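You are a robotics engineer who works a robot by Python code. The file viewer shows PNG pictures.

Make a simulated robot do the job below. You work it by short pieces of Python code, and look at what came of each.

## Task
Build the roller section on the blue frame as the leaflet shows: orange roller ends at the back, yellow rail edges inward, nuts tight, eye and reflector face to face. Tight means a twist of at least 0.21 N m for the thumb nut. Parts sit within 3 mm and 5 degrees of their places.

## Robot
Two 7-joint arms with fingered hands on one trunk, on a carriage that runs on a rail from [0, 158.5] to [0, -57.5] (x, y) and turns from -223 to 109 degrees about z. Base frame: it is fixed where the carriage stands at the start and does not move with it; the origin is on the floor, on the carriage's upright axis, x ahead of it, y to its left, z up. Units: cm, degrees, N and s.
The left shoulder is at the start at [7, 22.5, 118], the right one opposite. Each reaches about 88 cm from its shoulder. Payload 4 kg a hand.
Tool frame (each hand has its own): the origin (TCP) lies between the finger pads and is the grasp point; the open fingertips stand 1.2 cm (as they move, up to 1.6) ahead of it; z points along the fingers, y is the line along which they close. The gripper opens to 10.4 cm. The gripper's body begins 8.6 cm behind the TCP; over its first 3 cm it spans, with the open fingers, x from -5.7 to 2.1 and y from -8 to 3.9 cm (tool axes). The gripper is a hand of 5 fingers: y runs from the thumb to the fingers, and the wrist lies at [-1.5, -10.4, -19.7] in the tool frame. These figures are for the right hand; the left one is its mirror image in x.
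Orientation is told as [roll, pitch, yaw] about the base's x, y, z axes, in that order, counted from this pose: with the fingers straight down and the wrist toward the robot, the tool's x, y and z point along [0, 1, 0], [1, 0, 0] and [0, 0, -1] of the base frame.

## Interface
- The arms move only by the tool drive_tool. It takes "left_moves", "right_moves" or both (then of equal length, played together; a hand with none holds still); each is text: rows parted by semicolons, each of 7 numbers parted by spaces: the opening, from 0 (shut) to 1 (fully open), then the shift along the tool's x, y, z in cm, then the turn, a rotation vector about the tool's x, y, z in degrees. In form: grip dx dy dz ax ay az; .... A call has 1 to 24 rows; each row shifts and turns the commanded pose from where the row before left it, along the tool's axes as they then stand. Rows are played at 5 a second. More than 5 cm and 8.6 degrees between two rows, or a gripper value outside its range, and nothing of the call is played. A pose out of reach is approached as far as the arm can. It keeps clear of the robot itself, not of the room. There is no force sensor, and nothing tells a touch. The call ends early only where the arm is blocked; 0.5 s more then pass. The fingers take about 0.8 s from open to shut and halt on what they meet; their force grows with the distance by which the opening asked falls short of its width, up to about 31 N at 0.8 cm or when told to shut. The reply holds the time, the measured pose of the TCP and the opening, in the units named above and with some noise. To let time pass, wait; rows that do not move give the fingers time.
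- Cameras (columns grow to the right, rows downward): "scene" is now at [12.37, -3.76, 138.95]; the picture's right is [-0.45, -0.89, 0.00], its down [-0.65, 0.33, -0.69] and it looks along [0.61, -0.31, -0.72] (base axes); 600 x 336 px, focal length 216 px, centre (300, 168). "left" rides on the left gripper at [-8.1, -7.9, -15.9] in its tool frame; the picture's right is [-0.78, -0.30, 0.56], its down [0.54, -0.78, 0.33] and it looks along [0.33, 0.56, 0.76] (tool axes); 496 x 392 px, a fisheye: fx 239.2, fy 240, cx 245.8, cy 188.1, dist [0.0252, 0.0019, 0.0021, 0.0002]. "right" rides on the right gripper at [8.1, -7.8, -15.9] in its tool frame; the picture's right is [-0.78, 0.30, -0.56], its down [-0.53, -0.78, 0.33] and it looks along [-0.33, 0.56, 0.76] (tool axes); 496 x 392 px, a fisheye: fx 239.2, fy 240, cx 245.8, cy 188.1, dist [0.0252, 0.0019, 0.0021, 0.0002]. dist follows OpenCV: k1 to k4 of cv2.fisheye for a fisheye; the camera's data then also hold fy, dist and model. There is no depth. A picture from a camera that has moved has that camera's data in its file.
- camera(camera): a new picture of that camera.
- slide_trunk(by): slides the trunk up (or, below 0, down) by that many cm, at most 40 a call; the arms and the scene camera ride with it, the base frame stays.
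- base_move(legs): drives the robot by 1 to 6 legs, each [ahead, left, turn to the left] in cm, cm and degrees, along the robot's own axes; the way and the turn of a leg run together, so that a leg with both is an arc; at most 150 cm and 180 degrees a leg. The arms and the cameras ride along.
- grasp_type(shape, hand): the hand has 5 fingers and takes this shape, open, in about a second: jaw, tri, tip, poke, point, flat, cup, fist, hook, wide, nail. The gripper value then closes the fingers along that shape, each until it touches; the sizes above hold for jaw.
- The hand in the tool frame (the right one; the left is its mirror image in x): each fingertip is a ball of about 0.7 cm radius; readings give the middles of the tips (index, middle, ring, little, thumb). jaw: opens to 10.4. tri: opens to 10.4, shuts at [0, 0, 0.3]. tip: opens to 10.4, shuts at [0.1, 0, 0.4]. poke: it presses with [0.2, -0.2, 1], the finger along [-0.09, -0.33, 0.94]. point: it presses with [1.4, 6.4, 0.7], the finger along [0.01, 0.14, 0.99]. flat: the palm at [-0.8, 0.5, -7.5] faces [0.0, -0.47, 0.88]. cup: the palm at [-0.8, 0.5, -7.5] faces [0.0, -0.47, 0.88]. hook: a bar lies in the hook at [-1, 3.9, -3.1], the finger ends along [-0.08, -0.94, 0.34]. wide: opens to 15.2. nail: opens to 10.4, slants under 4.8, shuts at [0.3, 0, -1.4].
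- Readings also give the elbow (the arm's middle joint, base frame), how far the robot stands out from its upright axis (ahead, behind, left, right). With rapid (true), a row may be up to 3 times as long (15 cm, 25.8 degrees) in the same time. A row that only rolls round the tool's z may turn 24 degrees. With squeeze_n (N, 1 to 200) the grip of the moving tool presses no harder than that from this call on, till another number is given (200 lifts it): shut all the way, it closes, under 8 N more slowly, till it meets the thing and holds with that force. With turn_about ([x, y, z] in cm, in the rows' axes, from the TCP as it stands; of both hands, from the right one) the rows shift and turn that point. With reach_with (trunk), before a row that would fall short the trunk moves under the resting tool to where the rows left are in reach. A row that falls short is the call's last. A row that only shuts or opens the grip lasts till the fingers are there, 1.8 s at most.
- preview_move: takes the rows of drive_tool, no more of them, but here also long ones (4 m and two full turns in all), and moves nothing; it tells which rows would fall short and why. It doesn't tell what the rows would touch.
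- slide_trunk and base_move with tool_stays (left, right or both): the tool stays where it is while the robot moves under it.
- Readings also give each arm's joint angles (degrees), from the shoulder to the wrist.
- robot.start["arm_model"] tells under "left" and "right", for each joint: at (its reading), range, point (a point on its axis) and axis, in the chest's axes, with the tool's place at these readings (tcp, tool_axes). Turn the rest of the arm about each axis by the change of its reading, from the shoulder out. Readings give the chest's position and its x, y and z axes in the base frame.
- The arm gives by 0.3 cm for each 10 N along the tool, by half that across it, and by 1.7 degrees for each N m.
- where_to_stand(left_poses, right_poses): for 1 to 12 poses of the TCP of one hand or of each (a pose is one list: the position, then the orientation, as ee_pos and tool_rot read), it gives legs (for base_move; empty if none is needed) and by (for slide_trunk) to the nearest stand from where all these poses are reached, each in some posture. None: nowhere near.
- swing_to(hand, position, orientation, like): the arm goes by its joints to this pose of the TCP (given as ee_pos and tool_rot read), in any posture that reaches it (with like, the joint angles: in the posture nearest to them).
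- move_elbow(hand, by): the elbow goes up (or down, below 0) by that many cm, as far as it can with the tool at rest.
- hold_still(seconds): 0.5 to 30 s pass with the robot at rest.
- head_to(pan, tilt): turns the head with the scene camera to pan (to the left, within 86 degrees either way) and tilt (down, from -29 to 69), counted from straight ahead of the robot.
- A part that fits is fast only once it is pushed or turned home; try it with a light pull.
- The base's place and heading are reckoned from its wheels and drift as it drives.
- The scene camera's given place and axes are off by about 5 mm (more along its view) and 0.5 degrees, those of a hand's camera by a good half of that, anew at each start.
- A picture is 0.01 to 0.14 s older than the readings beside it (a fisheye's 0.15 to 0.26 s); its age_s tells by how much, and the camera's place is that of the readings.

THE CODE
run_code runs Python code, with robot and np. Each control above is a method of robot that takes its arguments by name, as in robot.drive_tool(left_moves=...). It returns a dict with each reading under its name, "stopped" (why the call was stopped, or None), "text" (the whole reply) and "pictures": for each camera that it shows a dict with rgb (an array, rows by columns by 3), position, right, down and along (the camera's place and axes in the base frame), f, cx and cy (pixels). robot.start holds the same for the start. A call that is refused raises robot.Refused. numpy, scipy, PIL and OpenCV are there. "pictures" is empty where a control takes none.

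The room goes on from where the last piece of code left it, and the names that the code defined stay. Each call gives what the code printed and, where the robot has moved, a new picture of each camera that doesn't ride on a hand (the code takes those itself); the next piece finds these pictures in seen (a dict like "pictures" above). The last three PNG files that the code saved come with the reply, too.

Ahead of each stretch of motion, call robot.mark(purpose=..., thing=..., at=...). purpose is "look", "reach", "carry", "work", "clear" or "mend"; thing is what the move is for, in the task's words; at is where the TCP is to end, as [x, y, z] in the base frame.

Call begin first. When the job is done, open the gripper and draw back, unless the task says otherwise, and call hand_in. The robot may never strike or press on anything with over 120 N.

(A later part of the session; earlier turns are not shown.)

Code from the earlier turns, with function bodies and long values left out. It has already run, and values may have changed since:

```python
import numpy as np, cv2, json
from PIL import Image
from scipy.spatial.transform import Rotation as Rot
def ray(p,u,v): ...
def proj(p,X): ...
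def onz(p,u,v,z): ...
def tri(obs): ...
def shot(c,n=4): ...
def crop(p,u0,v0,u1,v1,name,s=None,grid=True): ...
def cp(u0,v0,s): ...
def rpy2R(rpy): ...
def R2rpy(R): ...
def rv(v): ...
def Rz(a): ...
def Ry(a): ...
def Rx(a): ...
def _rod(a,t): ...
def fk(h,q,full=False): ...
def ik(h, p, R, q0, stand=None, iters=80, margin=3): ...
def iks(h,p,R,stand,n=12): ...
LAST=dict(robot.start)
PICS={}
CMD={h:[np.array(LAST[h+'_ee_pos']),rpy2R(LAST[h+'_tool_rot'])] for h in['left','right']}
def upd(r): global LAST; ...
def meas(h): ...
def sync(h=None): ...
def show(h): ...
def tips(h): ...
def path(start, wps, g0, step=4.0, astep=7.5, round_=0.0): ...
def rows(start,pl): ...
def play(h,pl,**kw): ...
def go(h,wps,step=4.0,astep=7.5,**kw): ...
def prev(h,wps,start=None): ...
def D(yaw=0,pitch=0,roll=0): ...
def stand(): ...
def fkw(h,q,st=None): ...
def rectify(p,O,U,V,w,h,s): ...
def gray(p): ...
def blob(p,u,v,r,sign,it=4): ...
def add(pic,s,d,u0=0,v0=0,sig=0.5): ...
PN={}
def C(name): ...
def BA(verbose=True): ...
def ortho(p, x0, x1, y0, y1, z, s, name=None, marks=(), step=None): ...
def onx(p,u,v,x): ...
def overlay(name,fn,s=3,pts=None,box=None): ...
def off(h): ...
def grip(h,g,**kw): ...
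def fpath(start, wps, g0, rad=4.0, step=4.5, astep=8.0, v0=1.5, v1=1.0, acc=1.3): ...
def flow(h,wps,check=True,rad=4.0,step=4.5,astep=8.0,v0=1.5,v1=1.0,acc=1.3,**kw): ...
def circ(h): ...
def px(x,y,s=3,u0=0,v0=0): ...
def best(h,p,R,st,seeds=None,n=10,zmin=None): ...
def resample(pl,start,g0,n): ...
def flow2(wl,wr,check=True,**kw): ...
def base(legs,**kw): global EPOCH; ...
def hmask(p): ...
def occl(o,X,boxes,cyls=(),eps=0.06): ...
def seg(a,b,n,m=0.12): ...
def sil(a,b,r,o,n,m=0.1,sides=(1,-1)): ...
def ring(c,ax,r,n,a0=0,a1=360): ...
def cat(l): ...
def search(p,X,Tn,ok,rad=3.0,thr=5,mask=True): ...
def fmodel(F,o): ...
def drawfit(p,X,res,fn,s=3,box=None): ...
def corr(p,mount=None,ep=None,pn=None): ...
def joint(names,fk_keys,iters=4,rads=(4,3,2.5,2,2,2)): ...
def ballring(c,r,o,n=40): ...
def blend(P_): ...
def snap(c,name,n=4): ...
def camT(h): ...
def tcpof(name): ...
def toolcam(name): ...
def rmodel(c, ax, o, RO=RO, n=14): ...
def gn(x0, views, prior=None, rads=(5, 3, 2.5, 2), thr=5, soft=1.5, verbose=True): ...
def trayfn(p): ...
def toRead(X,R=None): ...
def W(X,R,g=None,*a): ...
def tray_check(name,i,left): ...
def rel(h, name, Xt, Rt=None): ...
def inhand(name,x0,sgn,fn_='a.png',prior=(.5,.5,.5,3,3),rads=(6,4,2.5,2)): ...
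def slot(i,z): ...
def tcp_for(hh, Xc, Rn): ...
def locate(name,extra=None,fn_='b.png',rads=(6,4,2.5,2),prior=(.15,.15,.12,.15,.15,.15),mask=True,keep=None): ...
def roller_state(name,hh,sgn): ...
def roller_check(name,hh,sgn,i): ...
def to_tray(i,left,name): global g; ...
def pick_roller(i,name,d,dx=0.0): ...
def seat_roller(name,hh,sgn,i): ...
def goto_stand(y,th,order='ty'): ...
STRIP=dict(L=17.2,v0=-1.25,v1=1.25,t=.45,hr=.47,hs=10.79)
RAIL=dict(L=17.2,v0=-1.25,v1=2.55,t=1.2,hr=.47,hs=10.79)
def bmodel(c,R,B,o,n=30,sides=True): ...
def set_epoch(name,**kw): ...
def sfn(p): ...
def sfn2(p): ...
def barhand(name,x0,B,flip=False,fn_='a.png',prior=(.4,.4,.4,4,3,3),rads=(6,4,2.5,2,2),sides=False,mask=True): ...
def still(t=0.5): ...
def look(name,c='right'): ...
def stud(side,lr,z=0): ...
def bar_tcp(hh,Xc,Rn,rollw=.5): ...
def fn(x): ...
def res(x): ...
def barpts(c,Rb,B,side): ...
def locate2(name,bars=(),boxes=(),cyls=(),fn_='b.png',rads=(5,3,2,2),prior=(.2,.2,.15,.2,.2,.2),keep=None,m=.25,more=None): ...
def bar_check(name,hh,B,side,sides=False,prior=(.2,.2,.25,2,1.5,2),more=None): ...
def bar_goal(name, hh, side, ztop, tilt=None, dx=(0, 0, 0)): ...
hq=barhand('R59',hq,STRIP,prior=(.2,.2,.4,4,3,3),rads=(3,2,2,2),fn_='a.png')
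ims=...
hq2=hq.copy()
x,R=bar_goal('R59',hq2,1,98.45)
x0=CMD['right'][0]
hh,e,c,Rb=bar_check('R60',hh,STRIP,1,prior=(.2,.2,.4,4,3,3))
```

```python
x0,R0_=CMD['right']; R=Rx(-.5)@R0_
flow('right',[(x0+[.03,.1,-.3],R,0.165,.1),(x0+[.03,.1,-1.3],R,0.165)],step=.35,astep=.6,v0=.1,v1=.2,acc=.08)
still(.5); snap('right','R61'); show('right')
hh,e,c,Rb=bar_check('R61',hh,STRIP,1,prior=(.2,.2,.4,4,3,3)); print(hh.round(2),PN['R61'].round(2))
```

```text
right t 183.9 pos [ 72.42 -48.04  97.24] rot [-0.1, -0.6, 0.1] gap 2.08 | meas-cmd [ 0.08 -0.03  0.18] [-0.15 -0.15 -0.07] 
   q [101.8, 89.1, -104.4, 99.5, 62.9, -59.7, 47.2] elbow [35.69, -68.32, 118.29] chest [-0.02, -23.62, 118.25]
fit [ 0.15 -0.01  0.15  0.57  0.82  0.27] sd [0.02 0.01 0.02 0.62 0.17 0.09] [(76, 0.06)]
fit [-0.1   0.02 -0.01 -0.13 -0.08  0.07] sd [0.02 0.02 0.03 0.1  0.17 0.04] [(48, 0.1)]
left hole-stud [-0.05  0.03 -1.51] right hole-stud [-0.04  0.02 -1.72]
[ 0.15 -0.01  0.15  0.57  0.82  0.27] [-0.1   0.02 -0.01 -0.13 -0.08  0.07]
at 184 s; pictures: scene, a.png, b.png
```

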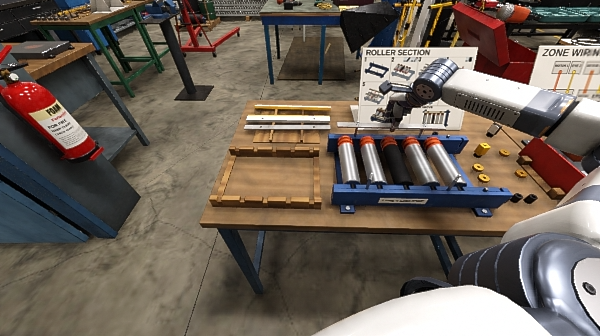

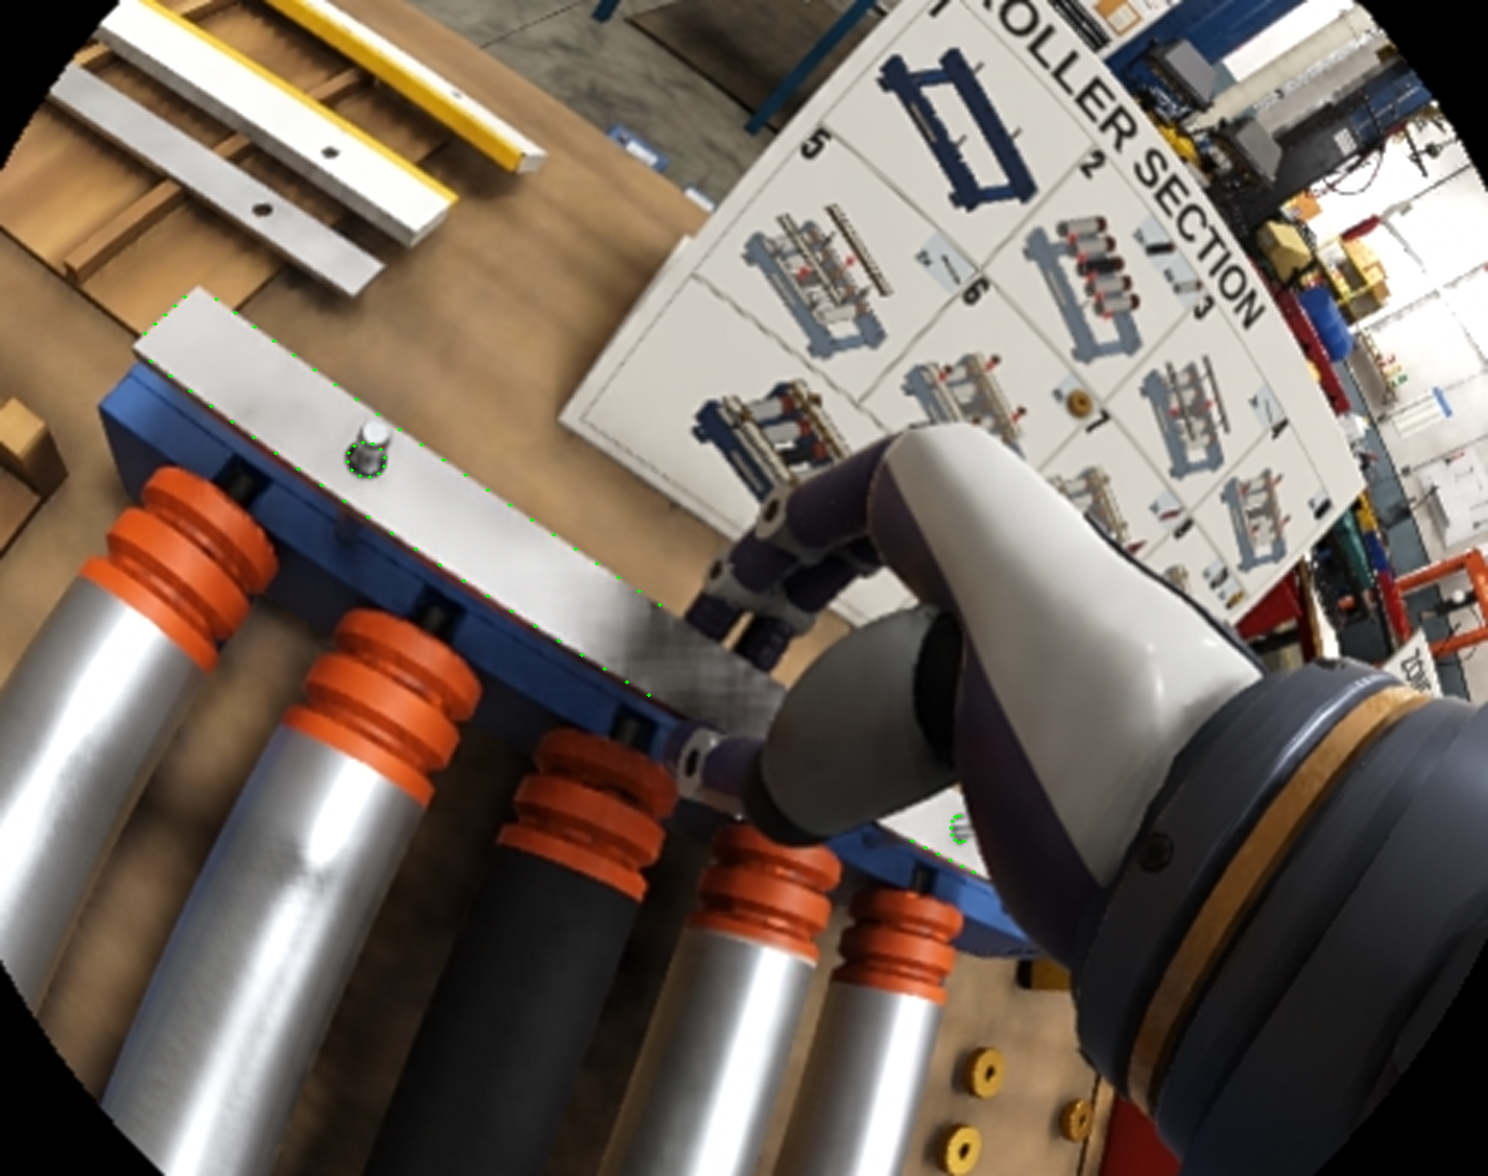

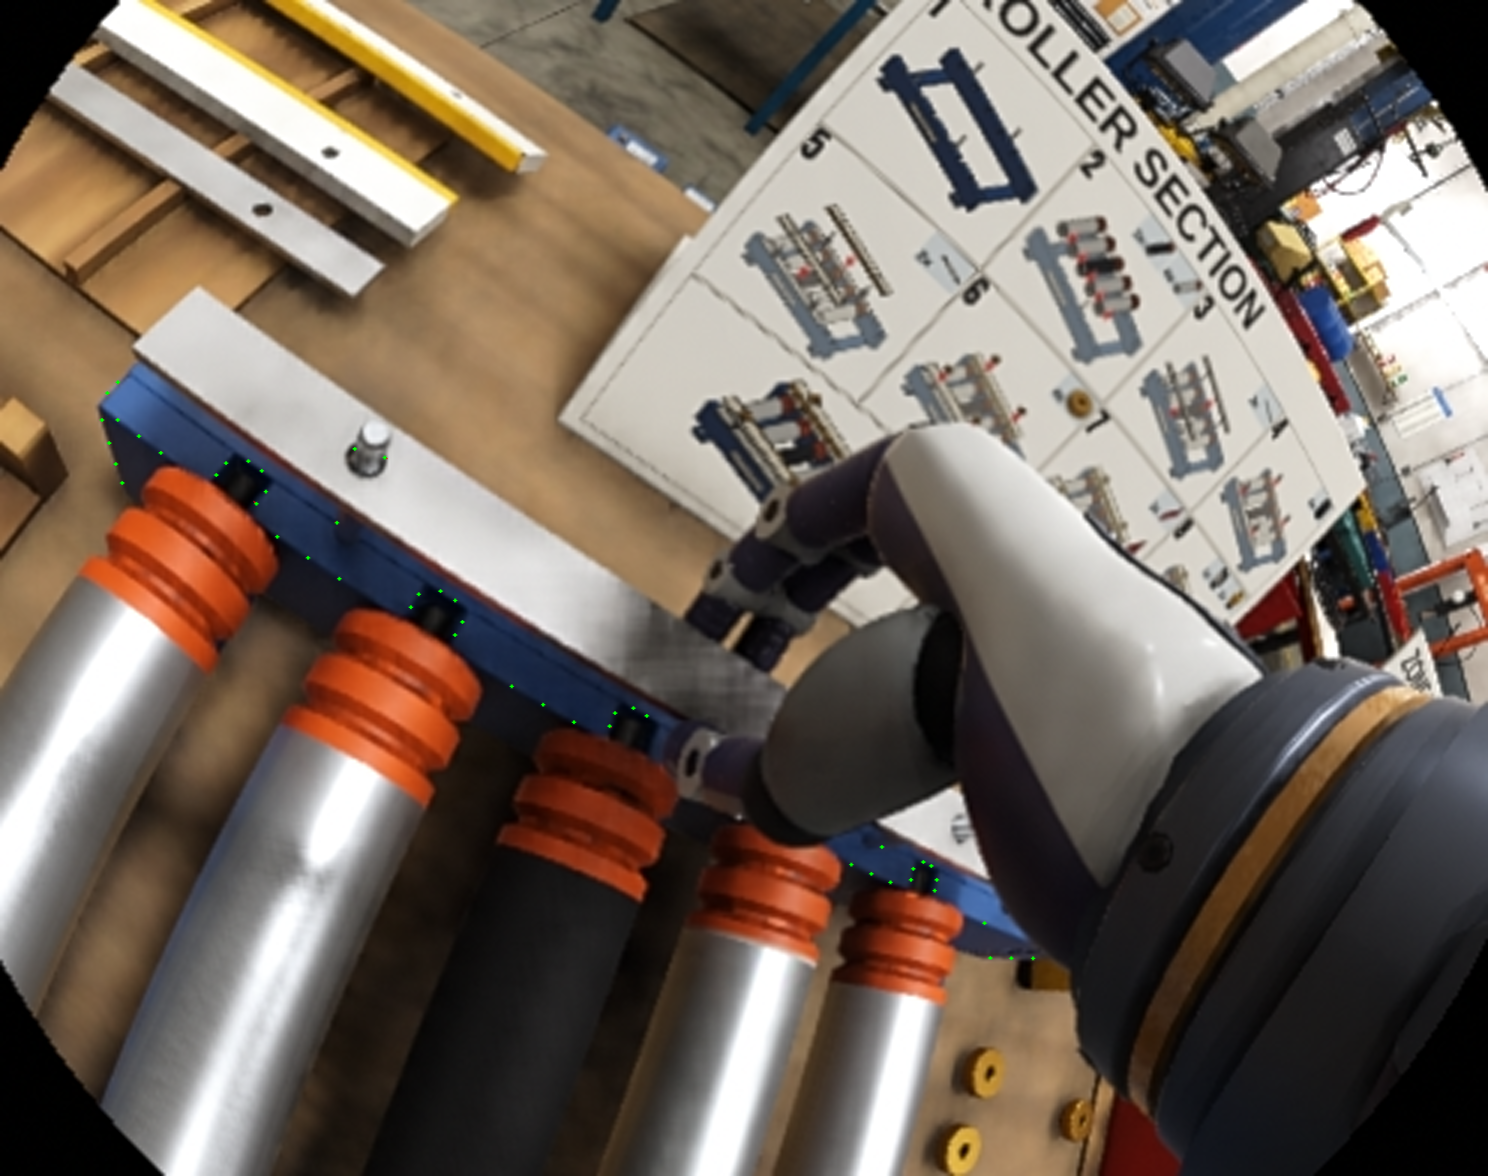

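```python
x0,R0_=CMD['right']
flow('right',[(x0+[.04,0,-1.95],R0_,0.165)],step=.7,v0=.3,v1=.2,acc=.2)
show('right')
robot.mark(purpose='clear',thing='keeper strip',at=[72.6,-46,102.5])
grip('right',0.34)
x0,R0_=CMD['right']
flow('right',[(x0+[0,0,3],R0_,0.36,2),(x0+[.3,2,7],R0_,0.38)],step=2.5,v0=.8,v1=1,acc=.8)
look('R62'); show('right')
cS=stud(1,0,92.9); 
locate2('R62',[(cS,D(0),STRIP)])
def barmap(name,c0,R0_,B,fn_='a.png',prior=(.3,.3,.5,3,3,2),rads=(6,4,3,2,2),sides=False,boxes=(),cyls=()):
    p=C(name)
    def fn(x):
        X,Tn,v=bmodel(np.array(c0)+x[:3],R0_@rv(x[3:]),B,p['position'],n=50,sides=sides)
        return X,Tn,v&~occl(p['position'],X,list(boxes),list(cyls))
    x,out=gn(np.zeros(6),[(p,fn,True)],prior=prior,rads=rads)
    if fn_: drawfit(*out[0],fn_)
    return np.array(c0)+x[:3],R0_@rv(x[3:])
c,Rb=barmap('R62',cS,D(0),STRIP); print(c.round(2),R2rpy(Rb).round(2))
```

```text
right t 185.2 pos [ 72.39 -48.08  95.27] rot [-0.1, -0.6, 0.1] gap 2.04 | meas-cmd [ 0.01 -0.07  0.16] [-0.15 -0.15 -0.07] 
   q [99.7, 88.9, -105.5, 99.3, 61.6, -56.8, 48.9] elbow [36.03, -68.36, 118.1] chest [-0.04, -23.61, 118.26]
right t 188.5 pos [ 72.66 -46.01 102.29] rot [-0.1, -0.6, 0.1] gap 3.63 | meas-cmd [-0.02 -0.    0.18] [-0.15 -0.15 -0.07] 
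   q [103.8, 86.3, -98.3, 99.3, 65.4, -67.8, 46.0] elbow [37.15, -67.45, 119.09] chest [-0.03, -23.61, 118.25]
fit [-0.04 -0.03 -0.11 -0.06  0.03  0.11] sd [0.03 0.02 0.04 0.08 0.15 0.04] [(51, 0.15)]
fit [ 0.04 -0.   -0.09 -0.06 -0.15  0.12] sd [0.02 0.02 0.04 0.98 0.21 0.07] [(94, 0.1)]
[ 72.42 -47.85  92.81] [-0.15 -0.06 -0.12]
at 188 s; pictures: scene, b.png, a.png
```

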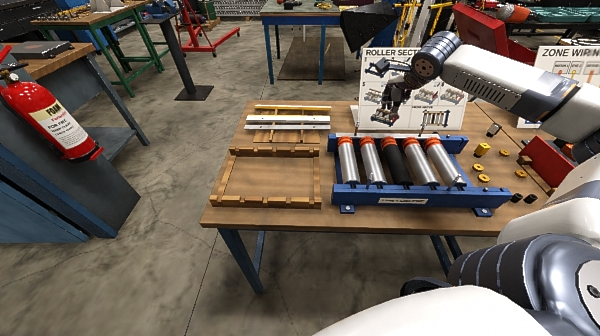

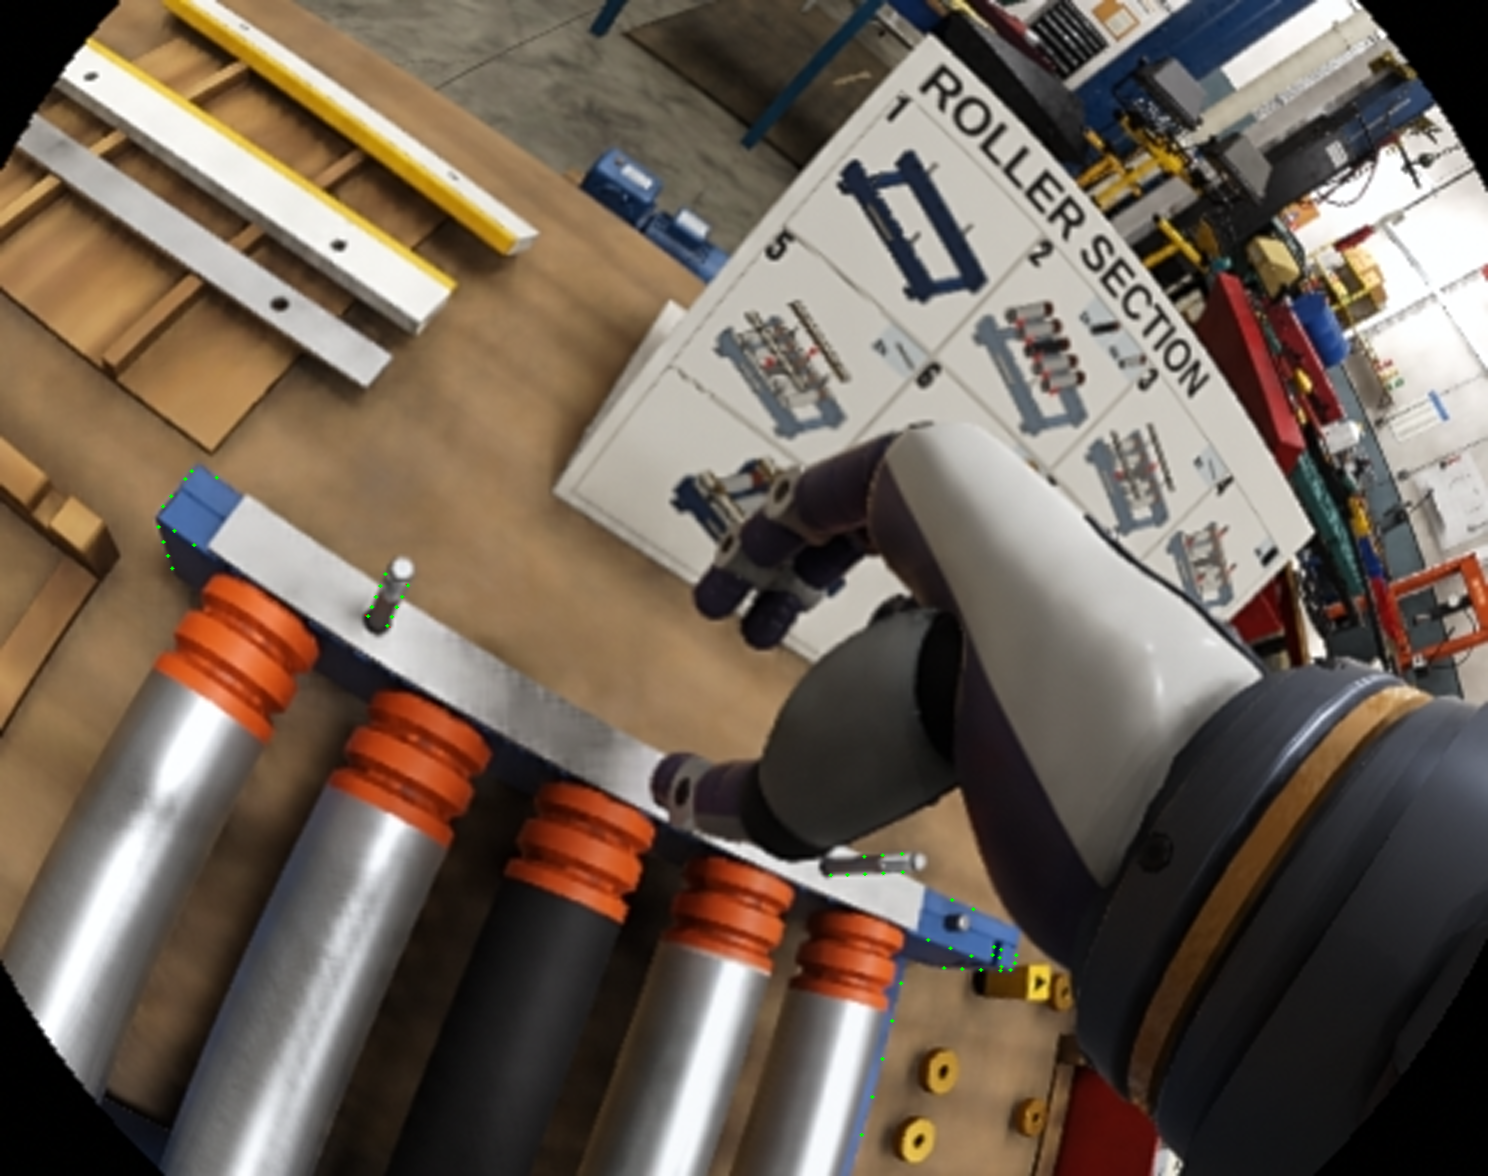

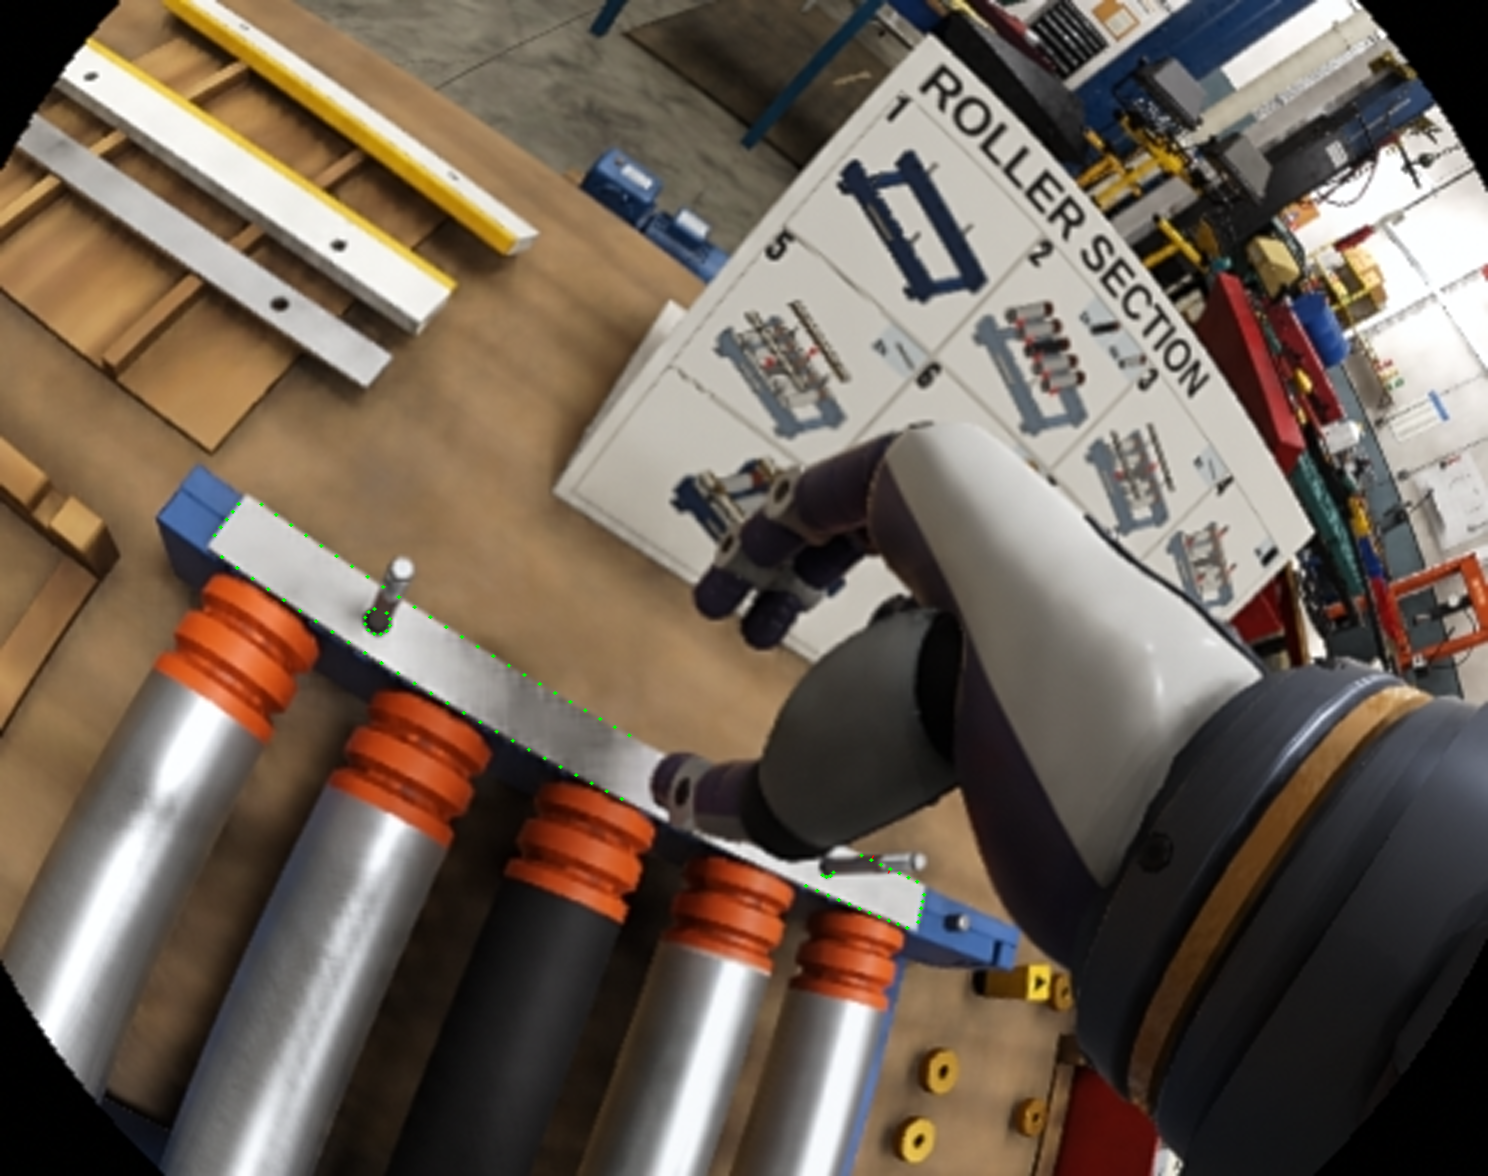

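```python
STRIP['t']=.4; FIXBAR=[(stud(1,0,92.8),D(0),STRIP)]
c2,R2_=barmap('R62',[84.6,-12.35,87.1],D(0),STRIP,fn_=None); print(c2.round(2),R2rpy(R2_).round(2))
HG=np.array([.13,-.03,.10])
xg=c2-D(0)@HG
robot.mark(purpose='reach',thing='keeper strip',at=[round(float(v),1) for v in xg])
flow('right',[W([79,-24,101],D(0),0.36,8),W(xg+[-.3,0,6],D(0),0.35,3),W(xg+[0,0,1.7],D(0),0.35)],v0=1.5,v1=.6,acc=1.0)
look('R63'); show('right')
t,R=tcpof('R63'); x0=np.r_[R.T@(c2-t),np.degrees(Rot.from_matrix(R.T@R2_).as_rotvec())]; print(x0.round(2))
hh=barhand('R63',x0,STRIP,rads=(6,4,3,2,2,2)); print((t+R@hh[:3]).round(2),R2rpy(R@rv(hh[3:])).round(2))
```

```text
fit [ 0.22 -0.04 -0.2  -1.37 -0.58 -0.65] sd [0.12 0.11 0.17 0.79 1.26 0.82] [(86, 0.05)]
[ 84.82 -12.39  86.9 ] [-0.58 -1.36  0.65]
right t 192.0 pos [ 84.96 -12.29  88.78] rot [-0.3, -0.4, 0.2] gap 3.53 | meas-cmd [0.13 0.25 0.08] [-0.3  -0.4   0.23] 
   q [84.4, 22.8, -100.5, 37.9, 65.3, -54.0, 57.2] elbow [50.83, -34.16, 114.71] chest [-0.04, -23.59, 118.29]
[-0.12 -0.21  1.86 -1.08 -0.32 -0.41]
fit [-0.08 -0.26  1.61  0.06  0.16 -0.67] sd [0.02 0.01 0.02 0.69 0.16 0.08] [(85, 0.08)]
[ 84.78 -12.35  87.15] [-0.1  -0.23  0.9 ]
at 192 s; pictures: scene, a.png
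```

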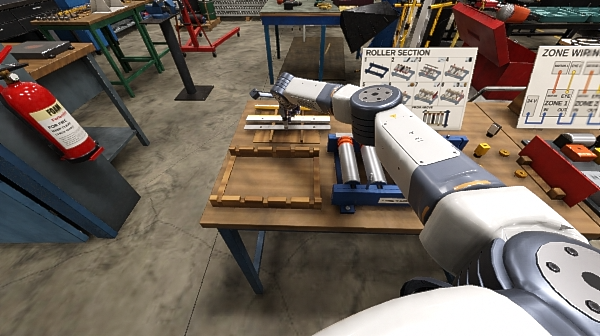

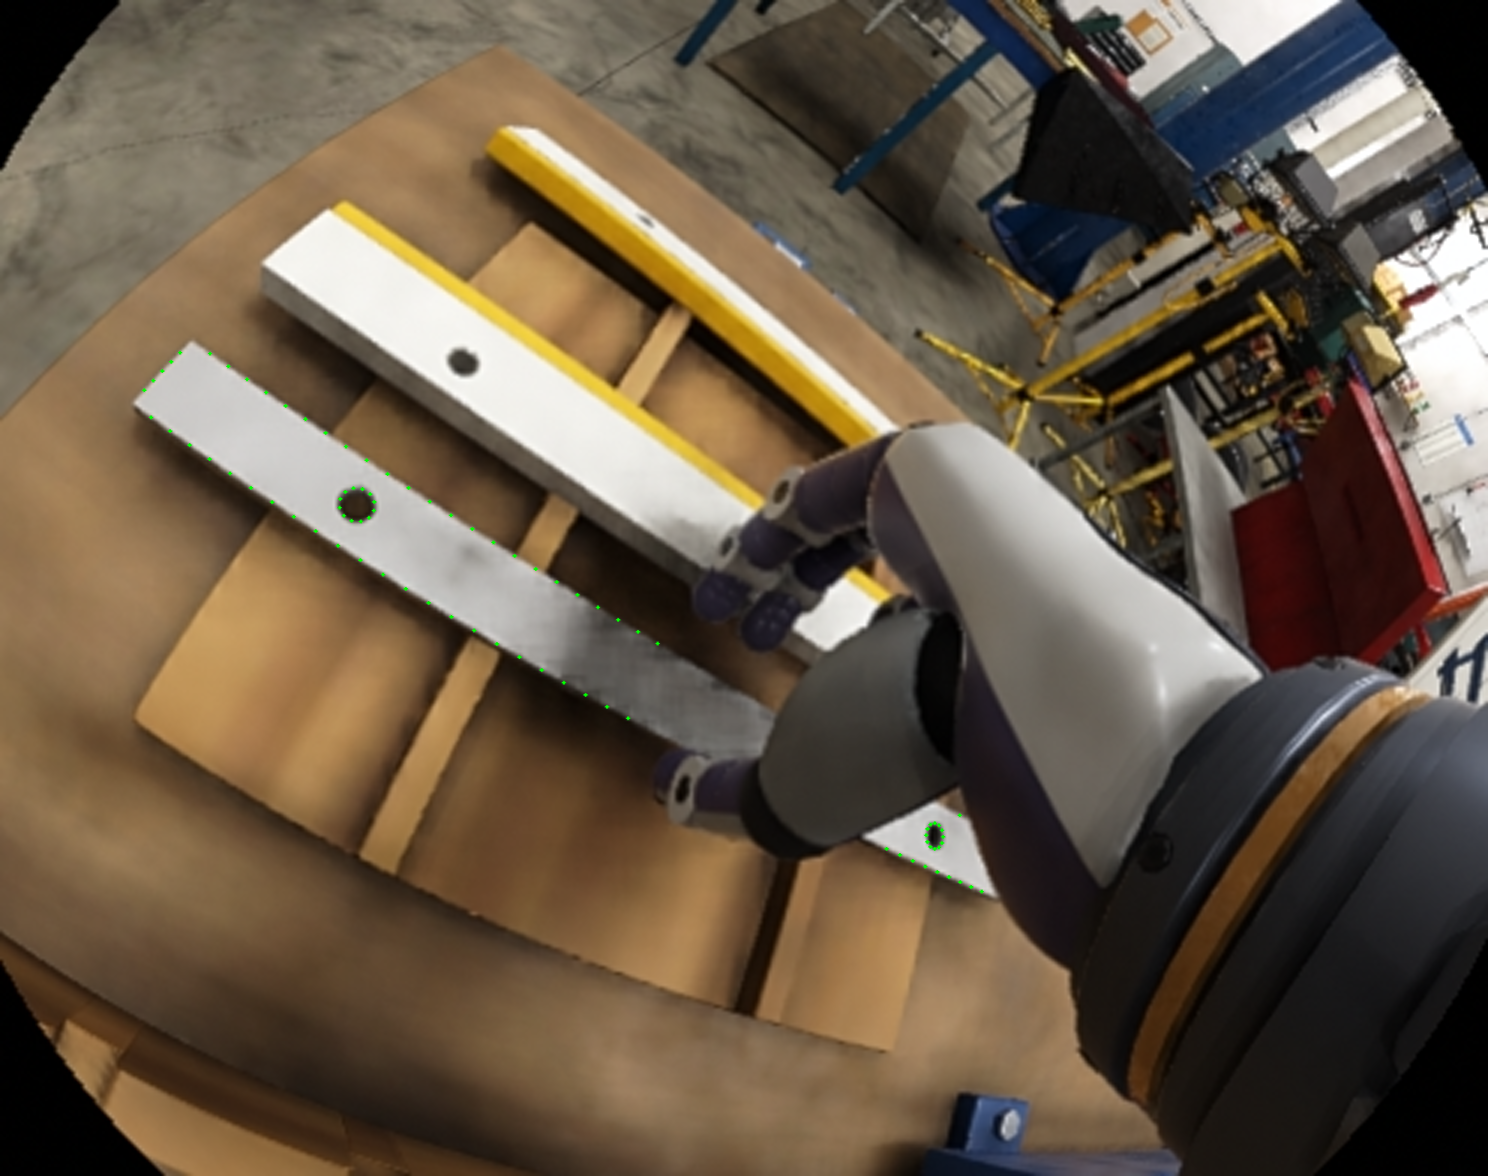

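```python
def to_hand(name,hh,goal,yaw=True,h='right'):
    c=PICS[name]['cmd'][h]; R=c[1]@rv([0,0,hh[5] if yaw else 0])
    return c[0]+c[1]@hh[:3]-R@np.array(goal),R
x,R=to_hand('R63',hh,HG)
flow('right',[(x,R,0.35)],step=.8,v0=.4,v1=.3,acc=.3)
look('R64'); show('right')
hh=barhand('R64',np.r_[HG,0,0,0],STRIP,rads=(5,4,3,2,2,2)); print(LAST['right_fingertips'])
```

```text
right t 193.8 pos [ 84.69 -12.55  88.04] rot [-0.2, -0.9, 0.7] gap 3.5 | meas-cmd [0.09 0.2  0.85] [-0.19 -0.9   0.06] 
   q [83.5, 23.4, -100.5, 39.1, 64.1, -52.9, 58.3] elbow [50.55, -34.48, 114.34] chest [-0.22, -23.73, 118.3]
fit [ 0.01 -0.2   0.36  2.28 -1.3   0.39] sd [0.02 0.01 0.03 0.62 0.17 0.09] [(73, 0.07)]
[[0.93, 2.49, 0.36], [-0.89, 2.46, 0.39], [-2.47, -0.69, -5.66], [-3.58, -0.91, -6.23], [0.01, -2.7, 0.41]]
at 194 s; pictures: scene, a.png
```

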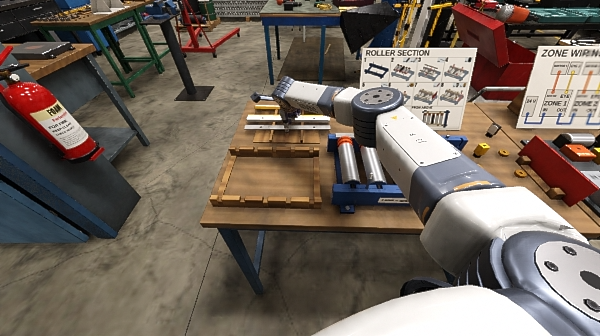

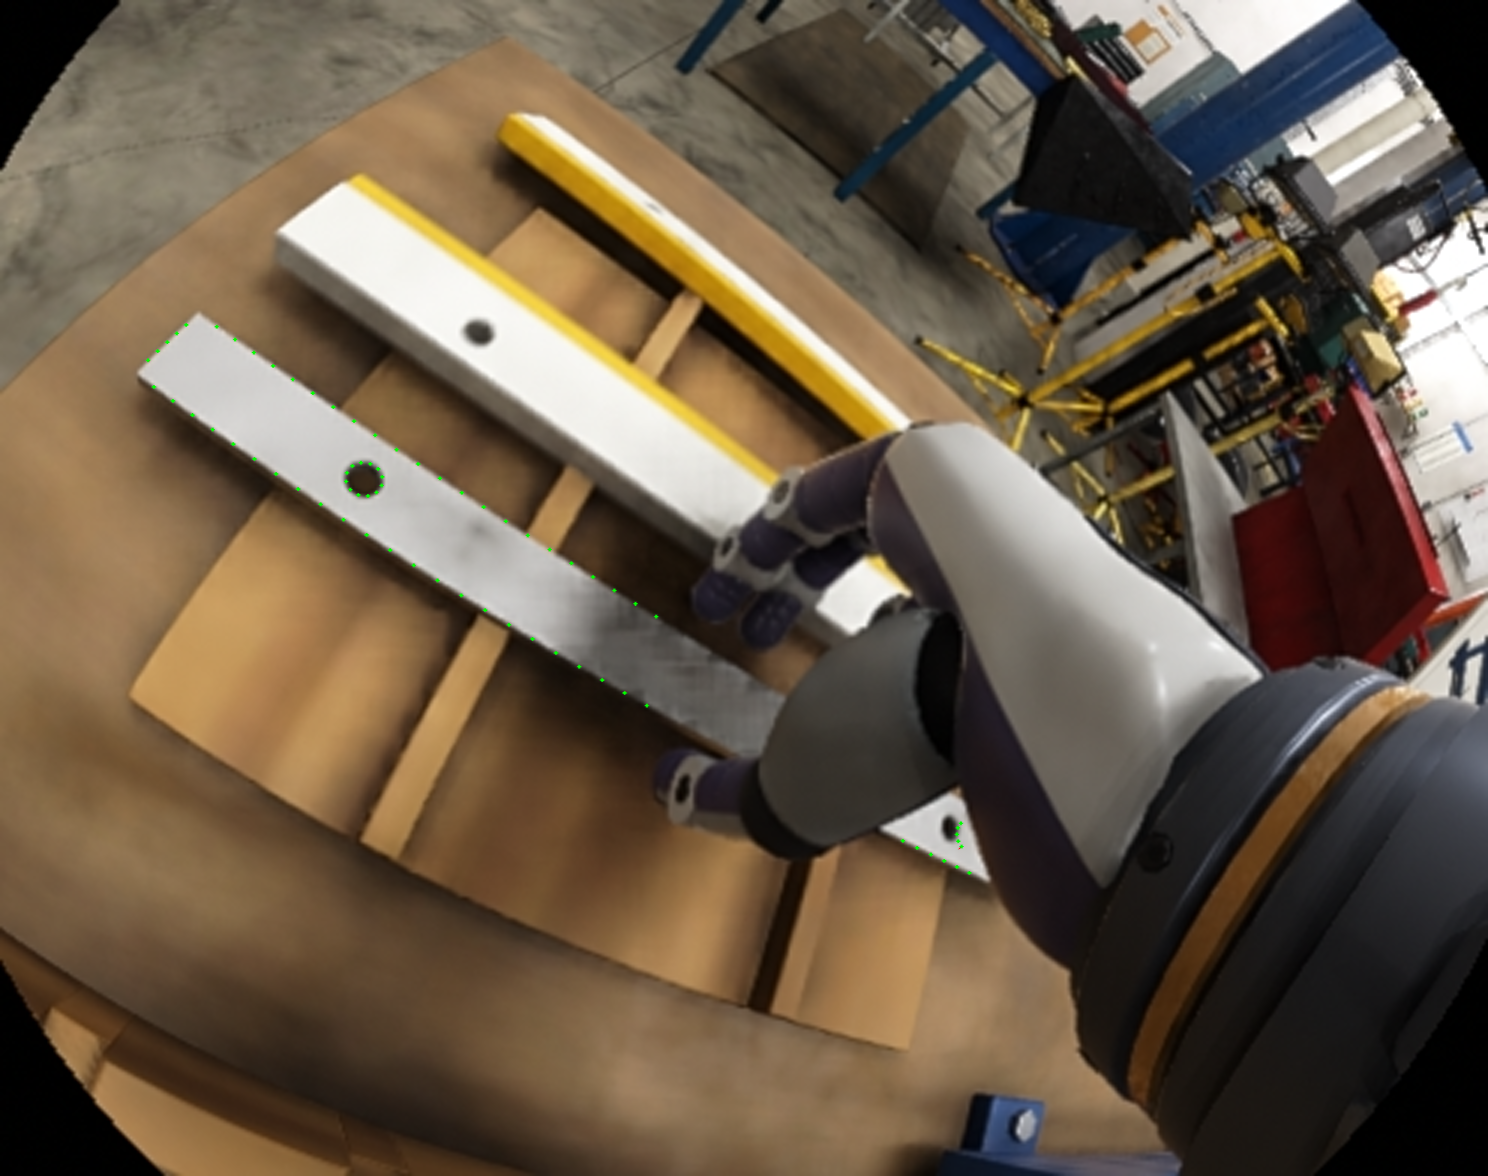

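```python
for n in('R61','R62','R63','R64'):
    r=PICS[n]['read']; print(n,r['time'],r['chest position'],r['chest axes'],r['robot x, y, heading'],r['trunk travel left (down, up)'],r['left_ee_pos'],r['right_joint angles'])
print(PICS['R63']['read']['right_fingertips'])
hh=barhand('R64',np.r_[.05,-.1,.85,0,0,0],STRIP,rads=(5,4,3,2,2,2))
t,R=tcpof('R64'); print((t+R@hh[:3]).round(2),R2rpy(R@rv(hh[3:])).round(2))
snap('scene','S64'); Image.fromarray(cv2.resize(PICS['S64']['rgb'][50:250,220:520],None,fx=5,fy=5,interpolation=cv2.INTER_CUBIC)).save('b.png')
p=snap('left','L64'); Image.fromarray(cv2.resize(p['rgb'],None,fx=2,fy=2,interpolation=cv2.INTER_CUBIC)).save('c.png')
```

```text
R61 183.9 [-0.02, -23.62, 118.25] [[0.873, 0.4877, -0.0001], [-0.4877, 0.873, 0.0001], [0.0002, -0.0001, 1.0]] [0.12, -23.67, 29.0] [-67.6, 26.4] [19.3, 32.47, 122.14] [101.8, 89.1, -104.4, 99.5, 62.9, -59.7, 47.2]
R62 188.5 [-0.03, -23.61, 118.25] [[0.873, 0.4877, 0.0], [-0.4877, 0.873, 0.0], [0.0, 0.0, 1.0]] [0.12, -23.67, 29.0] [-67.8, 26.2] [19.29, 32.47, 122.14] [103.8, 86.3, -98.3, 99.3, 65.4, -67.8, 46.0]
R63 192.0 [-0.04, -23.59, 118.29] [[0.873, 0.4877, -0.0001], [-0.4877, 0.873, -0.0001], [0.0, 0.0001, 1.0]] [0.12, -23.67, 29.0] [-67.8, 26.2] [19.28, 32.49, 122.14] [84.4, 22.8, -100.5, 37.9, 65.3, -54.0, 57.2]
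R64 193.8 [-0.22, -23.73, 118.3] [[0.873, 0.4877, 0.002], [-0.4877, 0.873, -0.0009], [-0.0021, -0.0002, 1.0]] [0.12, -23.67, 29.0] [-67.8, 26.2] [19.16, 32.55, 122.17] [83.5, 23.4, -100.5, 39.1, 64.1, -52.9, 58.3]
[[0.93, 2.49, 0.36], [-0.82, 2.6, 0.46], [-2.47, -0.69, -5.66], [-3.58, -0.91, -6.23], [0.01, -2.7, 0.41]]
fit [ 0.04  0.02  0.85  0.69  0.07 -0.22] sd [0.02 0.01 0.02 0.63 0.16 0.08] [(81, 0.08)]
[ 84.77 -12.4   87.13] [-0.12 -0.16  0.94]
at 194 s; pictures: a.png, b.png, c.png
```

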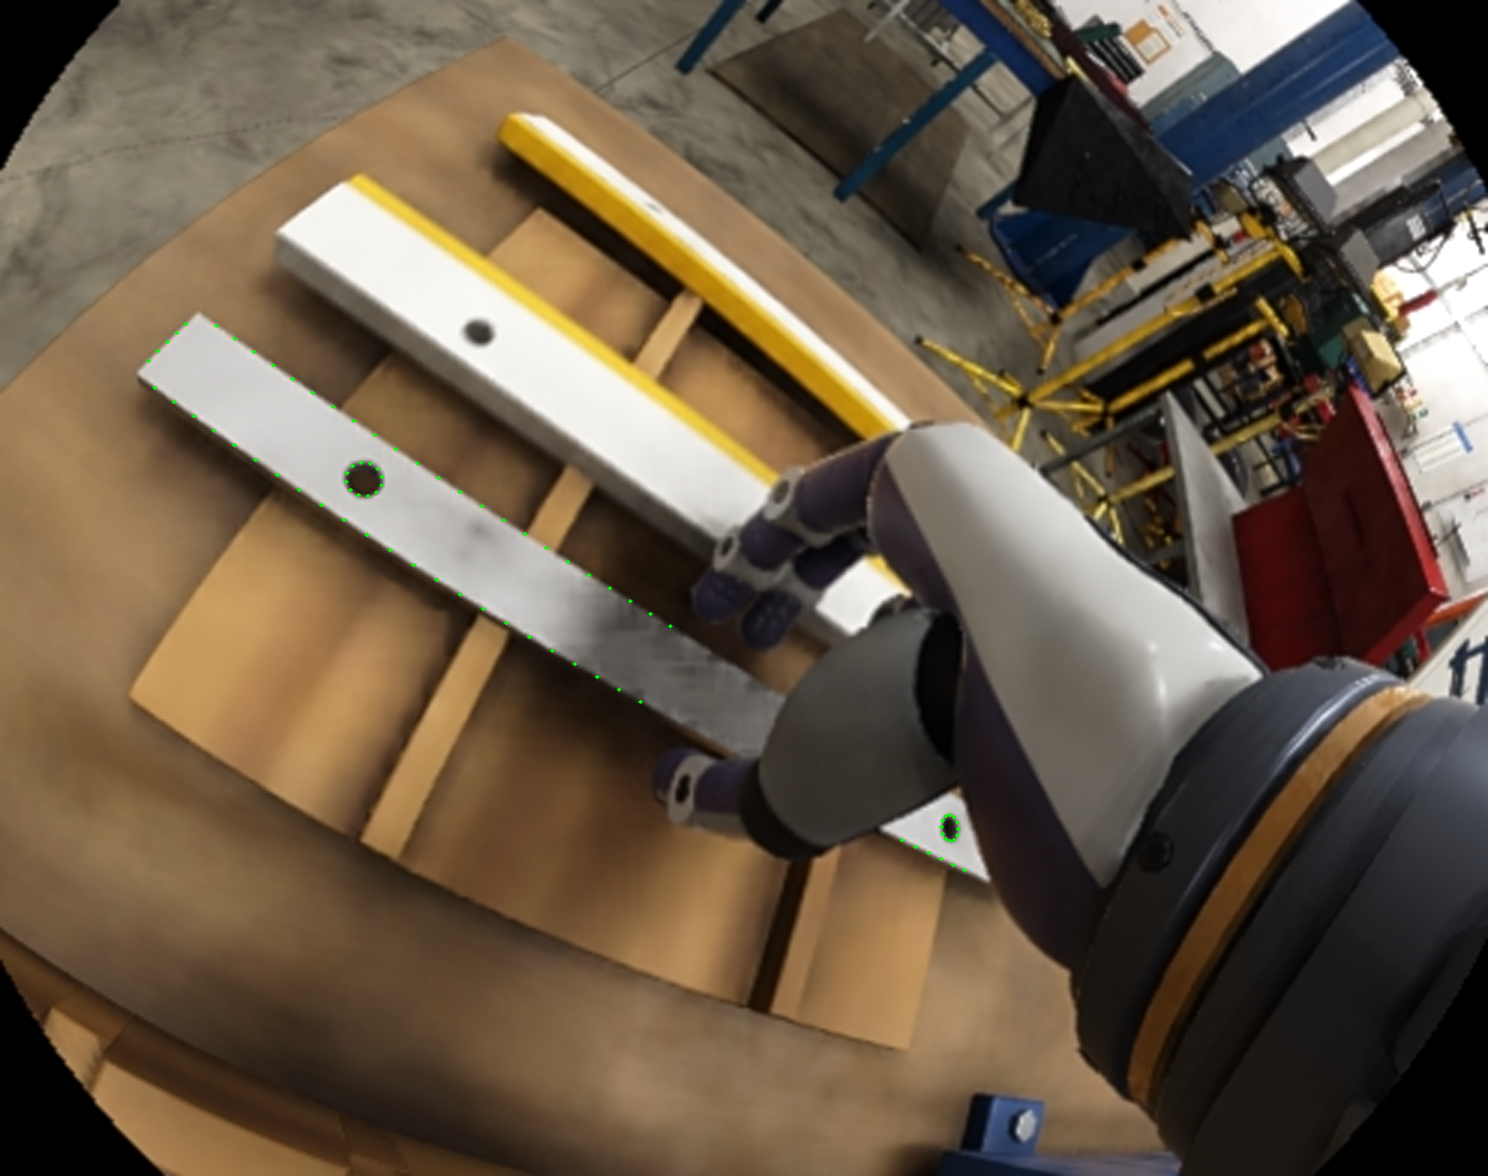

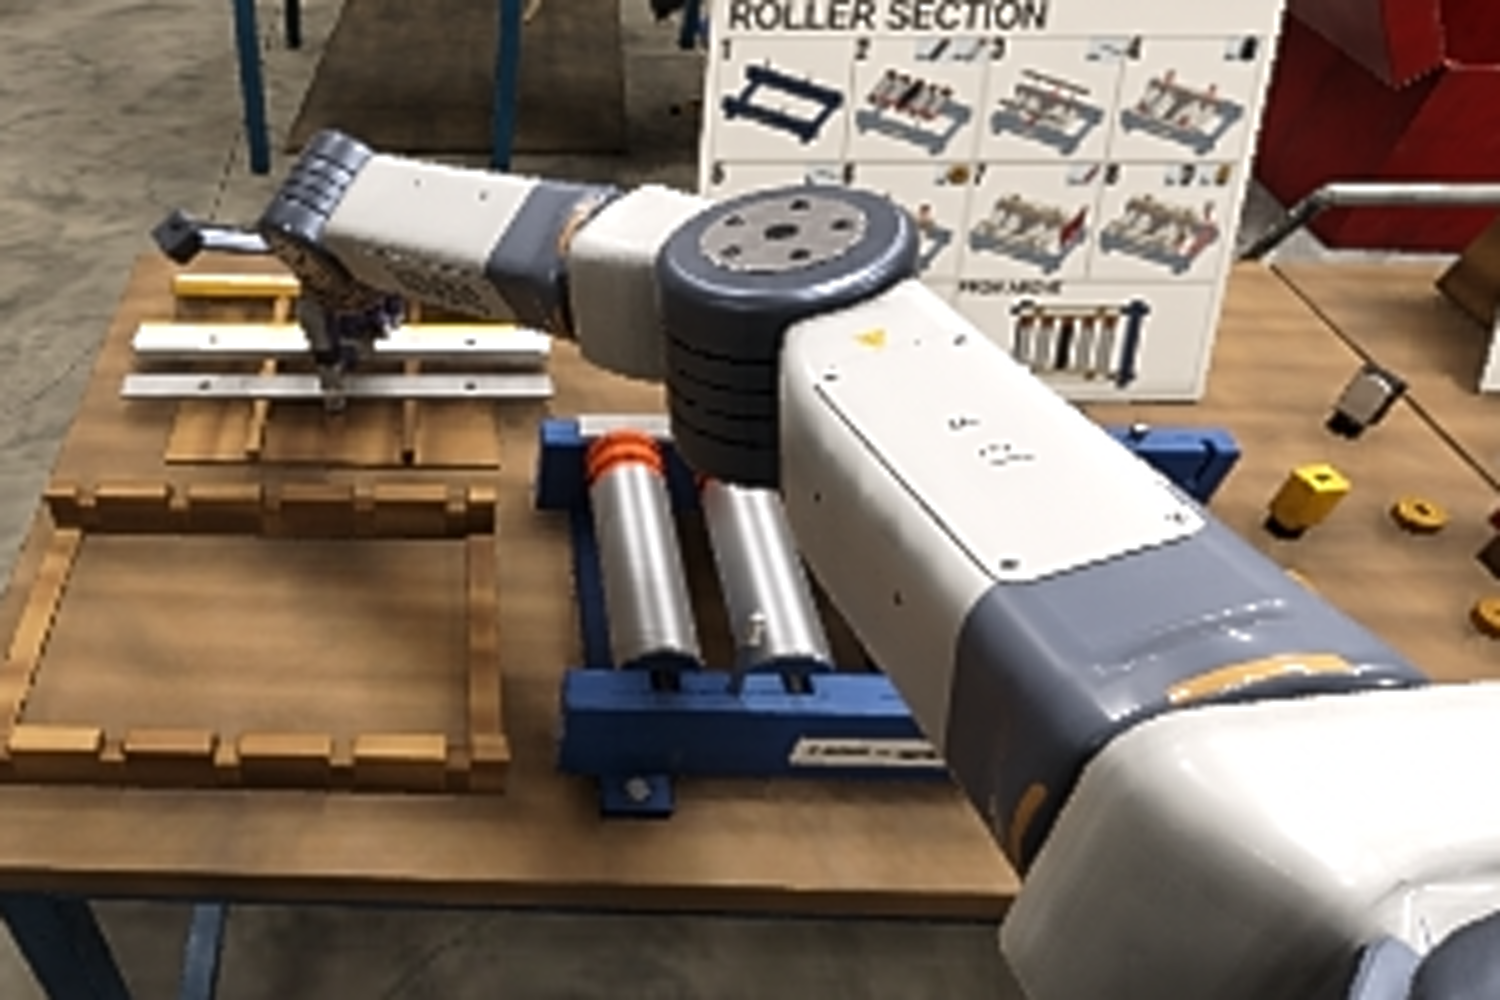

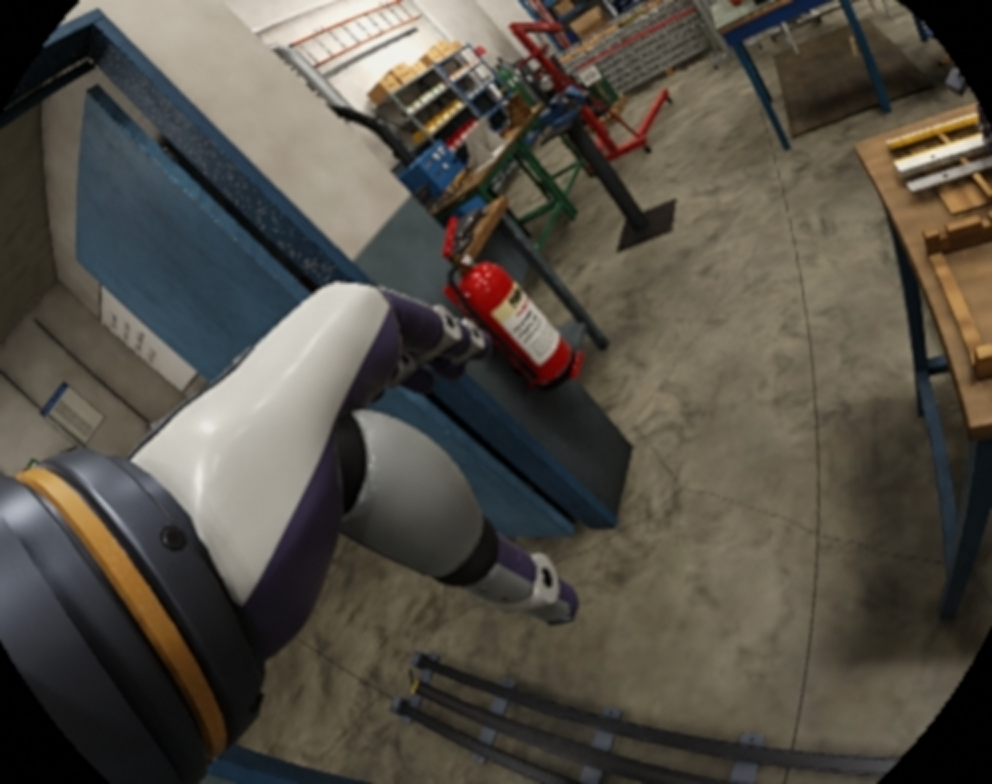

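```python
def railmodel(c,R,B,o,n=40):
    ol=R.T@(o-c); L,v0,v1,t=B['L'],B['v0'],B['v1'],B['t']; E=[]
    for v in(v0,v1):
        E.append(seg([-L,v,0],[L,v,0],n,.02)); E.append(seg([-L,v,t],[L,v,t],n,.02))
    E.append(seg([-L,B['vy'],0],[L,B['vy'],0],n,.02))
    for u in(-L,L):
        E.append(seg([u,v0,0],[u,v1,0],6,.15)); E.append(seg([u,v0,t],[u,v1,t],6,.15))
        for v in(v0,v1): E.append(seg([u,v,0],[u,v,t],2,.3))
    for u in(-B['hs'],B['hs']): E.append(ring([u,0,0],[0,0,1],B['hr'],12))
    X,Tn=cat(E); vis=~occl(ol,X,[([-L,v0,0],[L,v1,t])],(),.02)
    return X@R.T+c,Tn@R.T,vis
keys=['L','v0','v1','vy','t','hr']; RAIL['vy']=2.05
def fnr(name):
    p=C(name)
    def fn(x):
        B=dict(RAIL); B.update({k:RAIL[k]+x[6+i] for i,k in enumerate(keys)})
        return railmodel(np.array([89.9,-12.4,87.9])+x[:3],D(0)@rv(x[3:6]),B,p['position'])
    return (p,fn,True)
x,out=gn(np.zeros(12),[fnr(n) for n in('R63','R54','R62')],prior=[.5,.5,.5,2,2,2,.5,.3,.3,.3,.3,.1],rads=(7,6,5,4,3,2,2))
print({k:round(RAIL[k]+x[6+i],2) for i,k in enumerate(keys)},(np.array([89.9,-12.4,87.9])+x[:3]).round(2))
drawfit(*out[0],'a.png')
x2,out=gn(x,[fnr('R64')],prior=[.5,.5,.5,4,2,2]+[1e-3]*6,rads=(5,4,3,2,2)); drawfit(*out[0],'b.png',8,(180,130,330,240))
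print(tips('right'))
```

```text
fit [-0.04  0.09 -0.3  -0.82 -0.22  0.5   0.31  0.05 -0.    0.5   0.02 -0.04] sd [0.03 0.01 0.03 0.52 0.15 0.13 0.02 0.02 0.03 0.03 0.02 0.01] [(94, 0.22), (102, 0.11), (150, 0.22)]
{'L': np.float64(17.51), 'v0': np.float64(-1.2), 'v1': np.float64(2.55), 'vy': np.float64(2.55), 't': np.float64(1.22), 'hr': np.float64(0.43)} [ 89.86 -12.31  87.6 ]
fit [ 1.38  0.23 -1.9   3.58  4.91 -2.94  0.31  0.05 -0.    0.5   0.02 -0.04] sd [0.14 0.03 0.16 0.5  0.51 0.48 0.   0.   0.   0.   0.   0.  ] [(95, 0.68)]
[[ 87.17386578 -11.59084533  87.71591192]
 [ 87.16647921 -13.41116505  87.69179679]
 [ 83.94103939 -15.00956148  93.69705006]
 [ 83.72560613 -16.12027988  94.2673948 ]
 [ 81.99686991 -12.57433502  87.58760842]]
at 194 s; pictures: a.png, b.png
```

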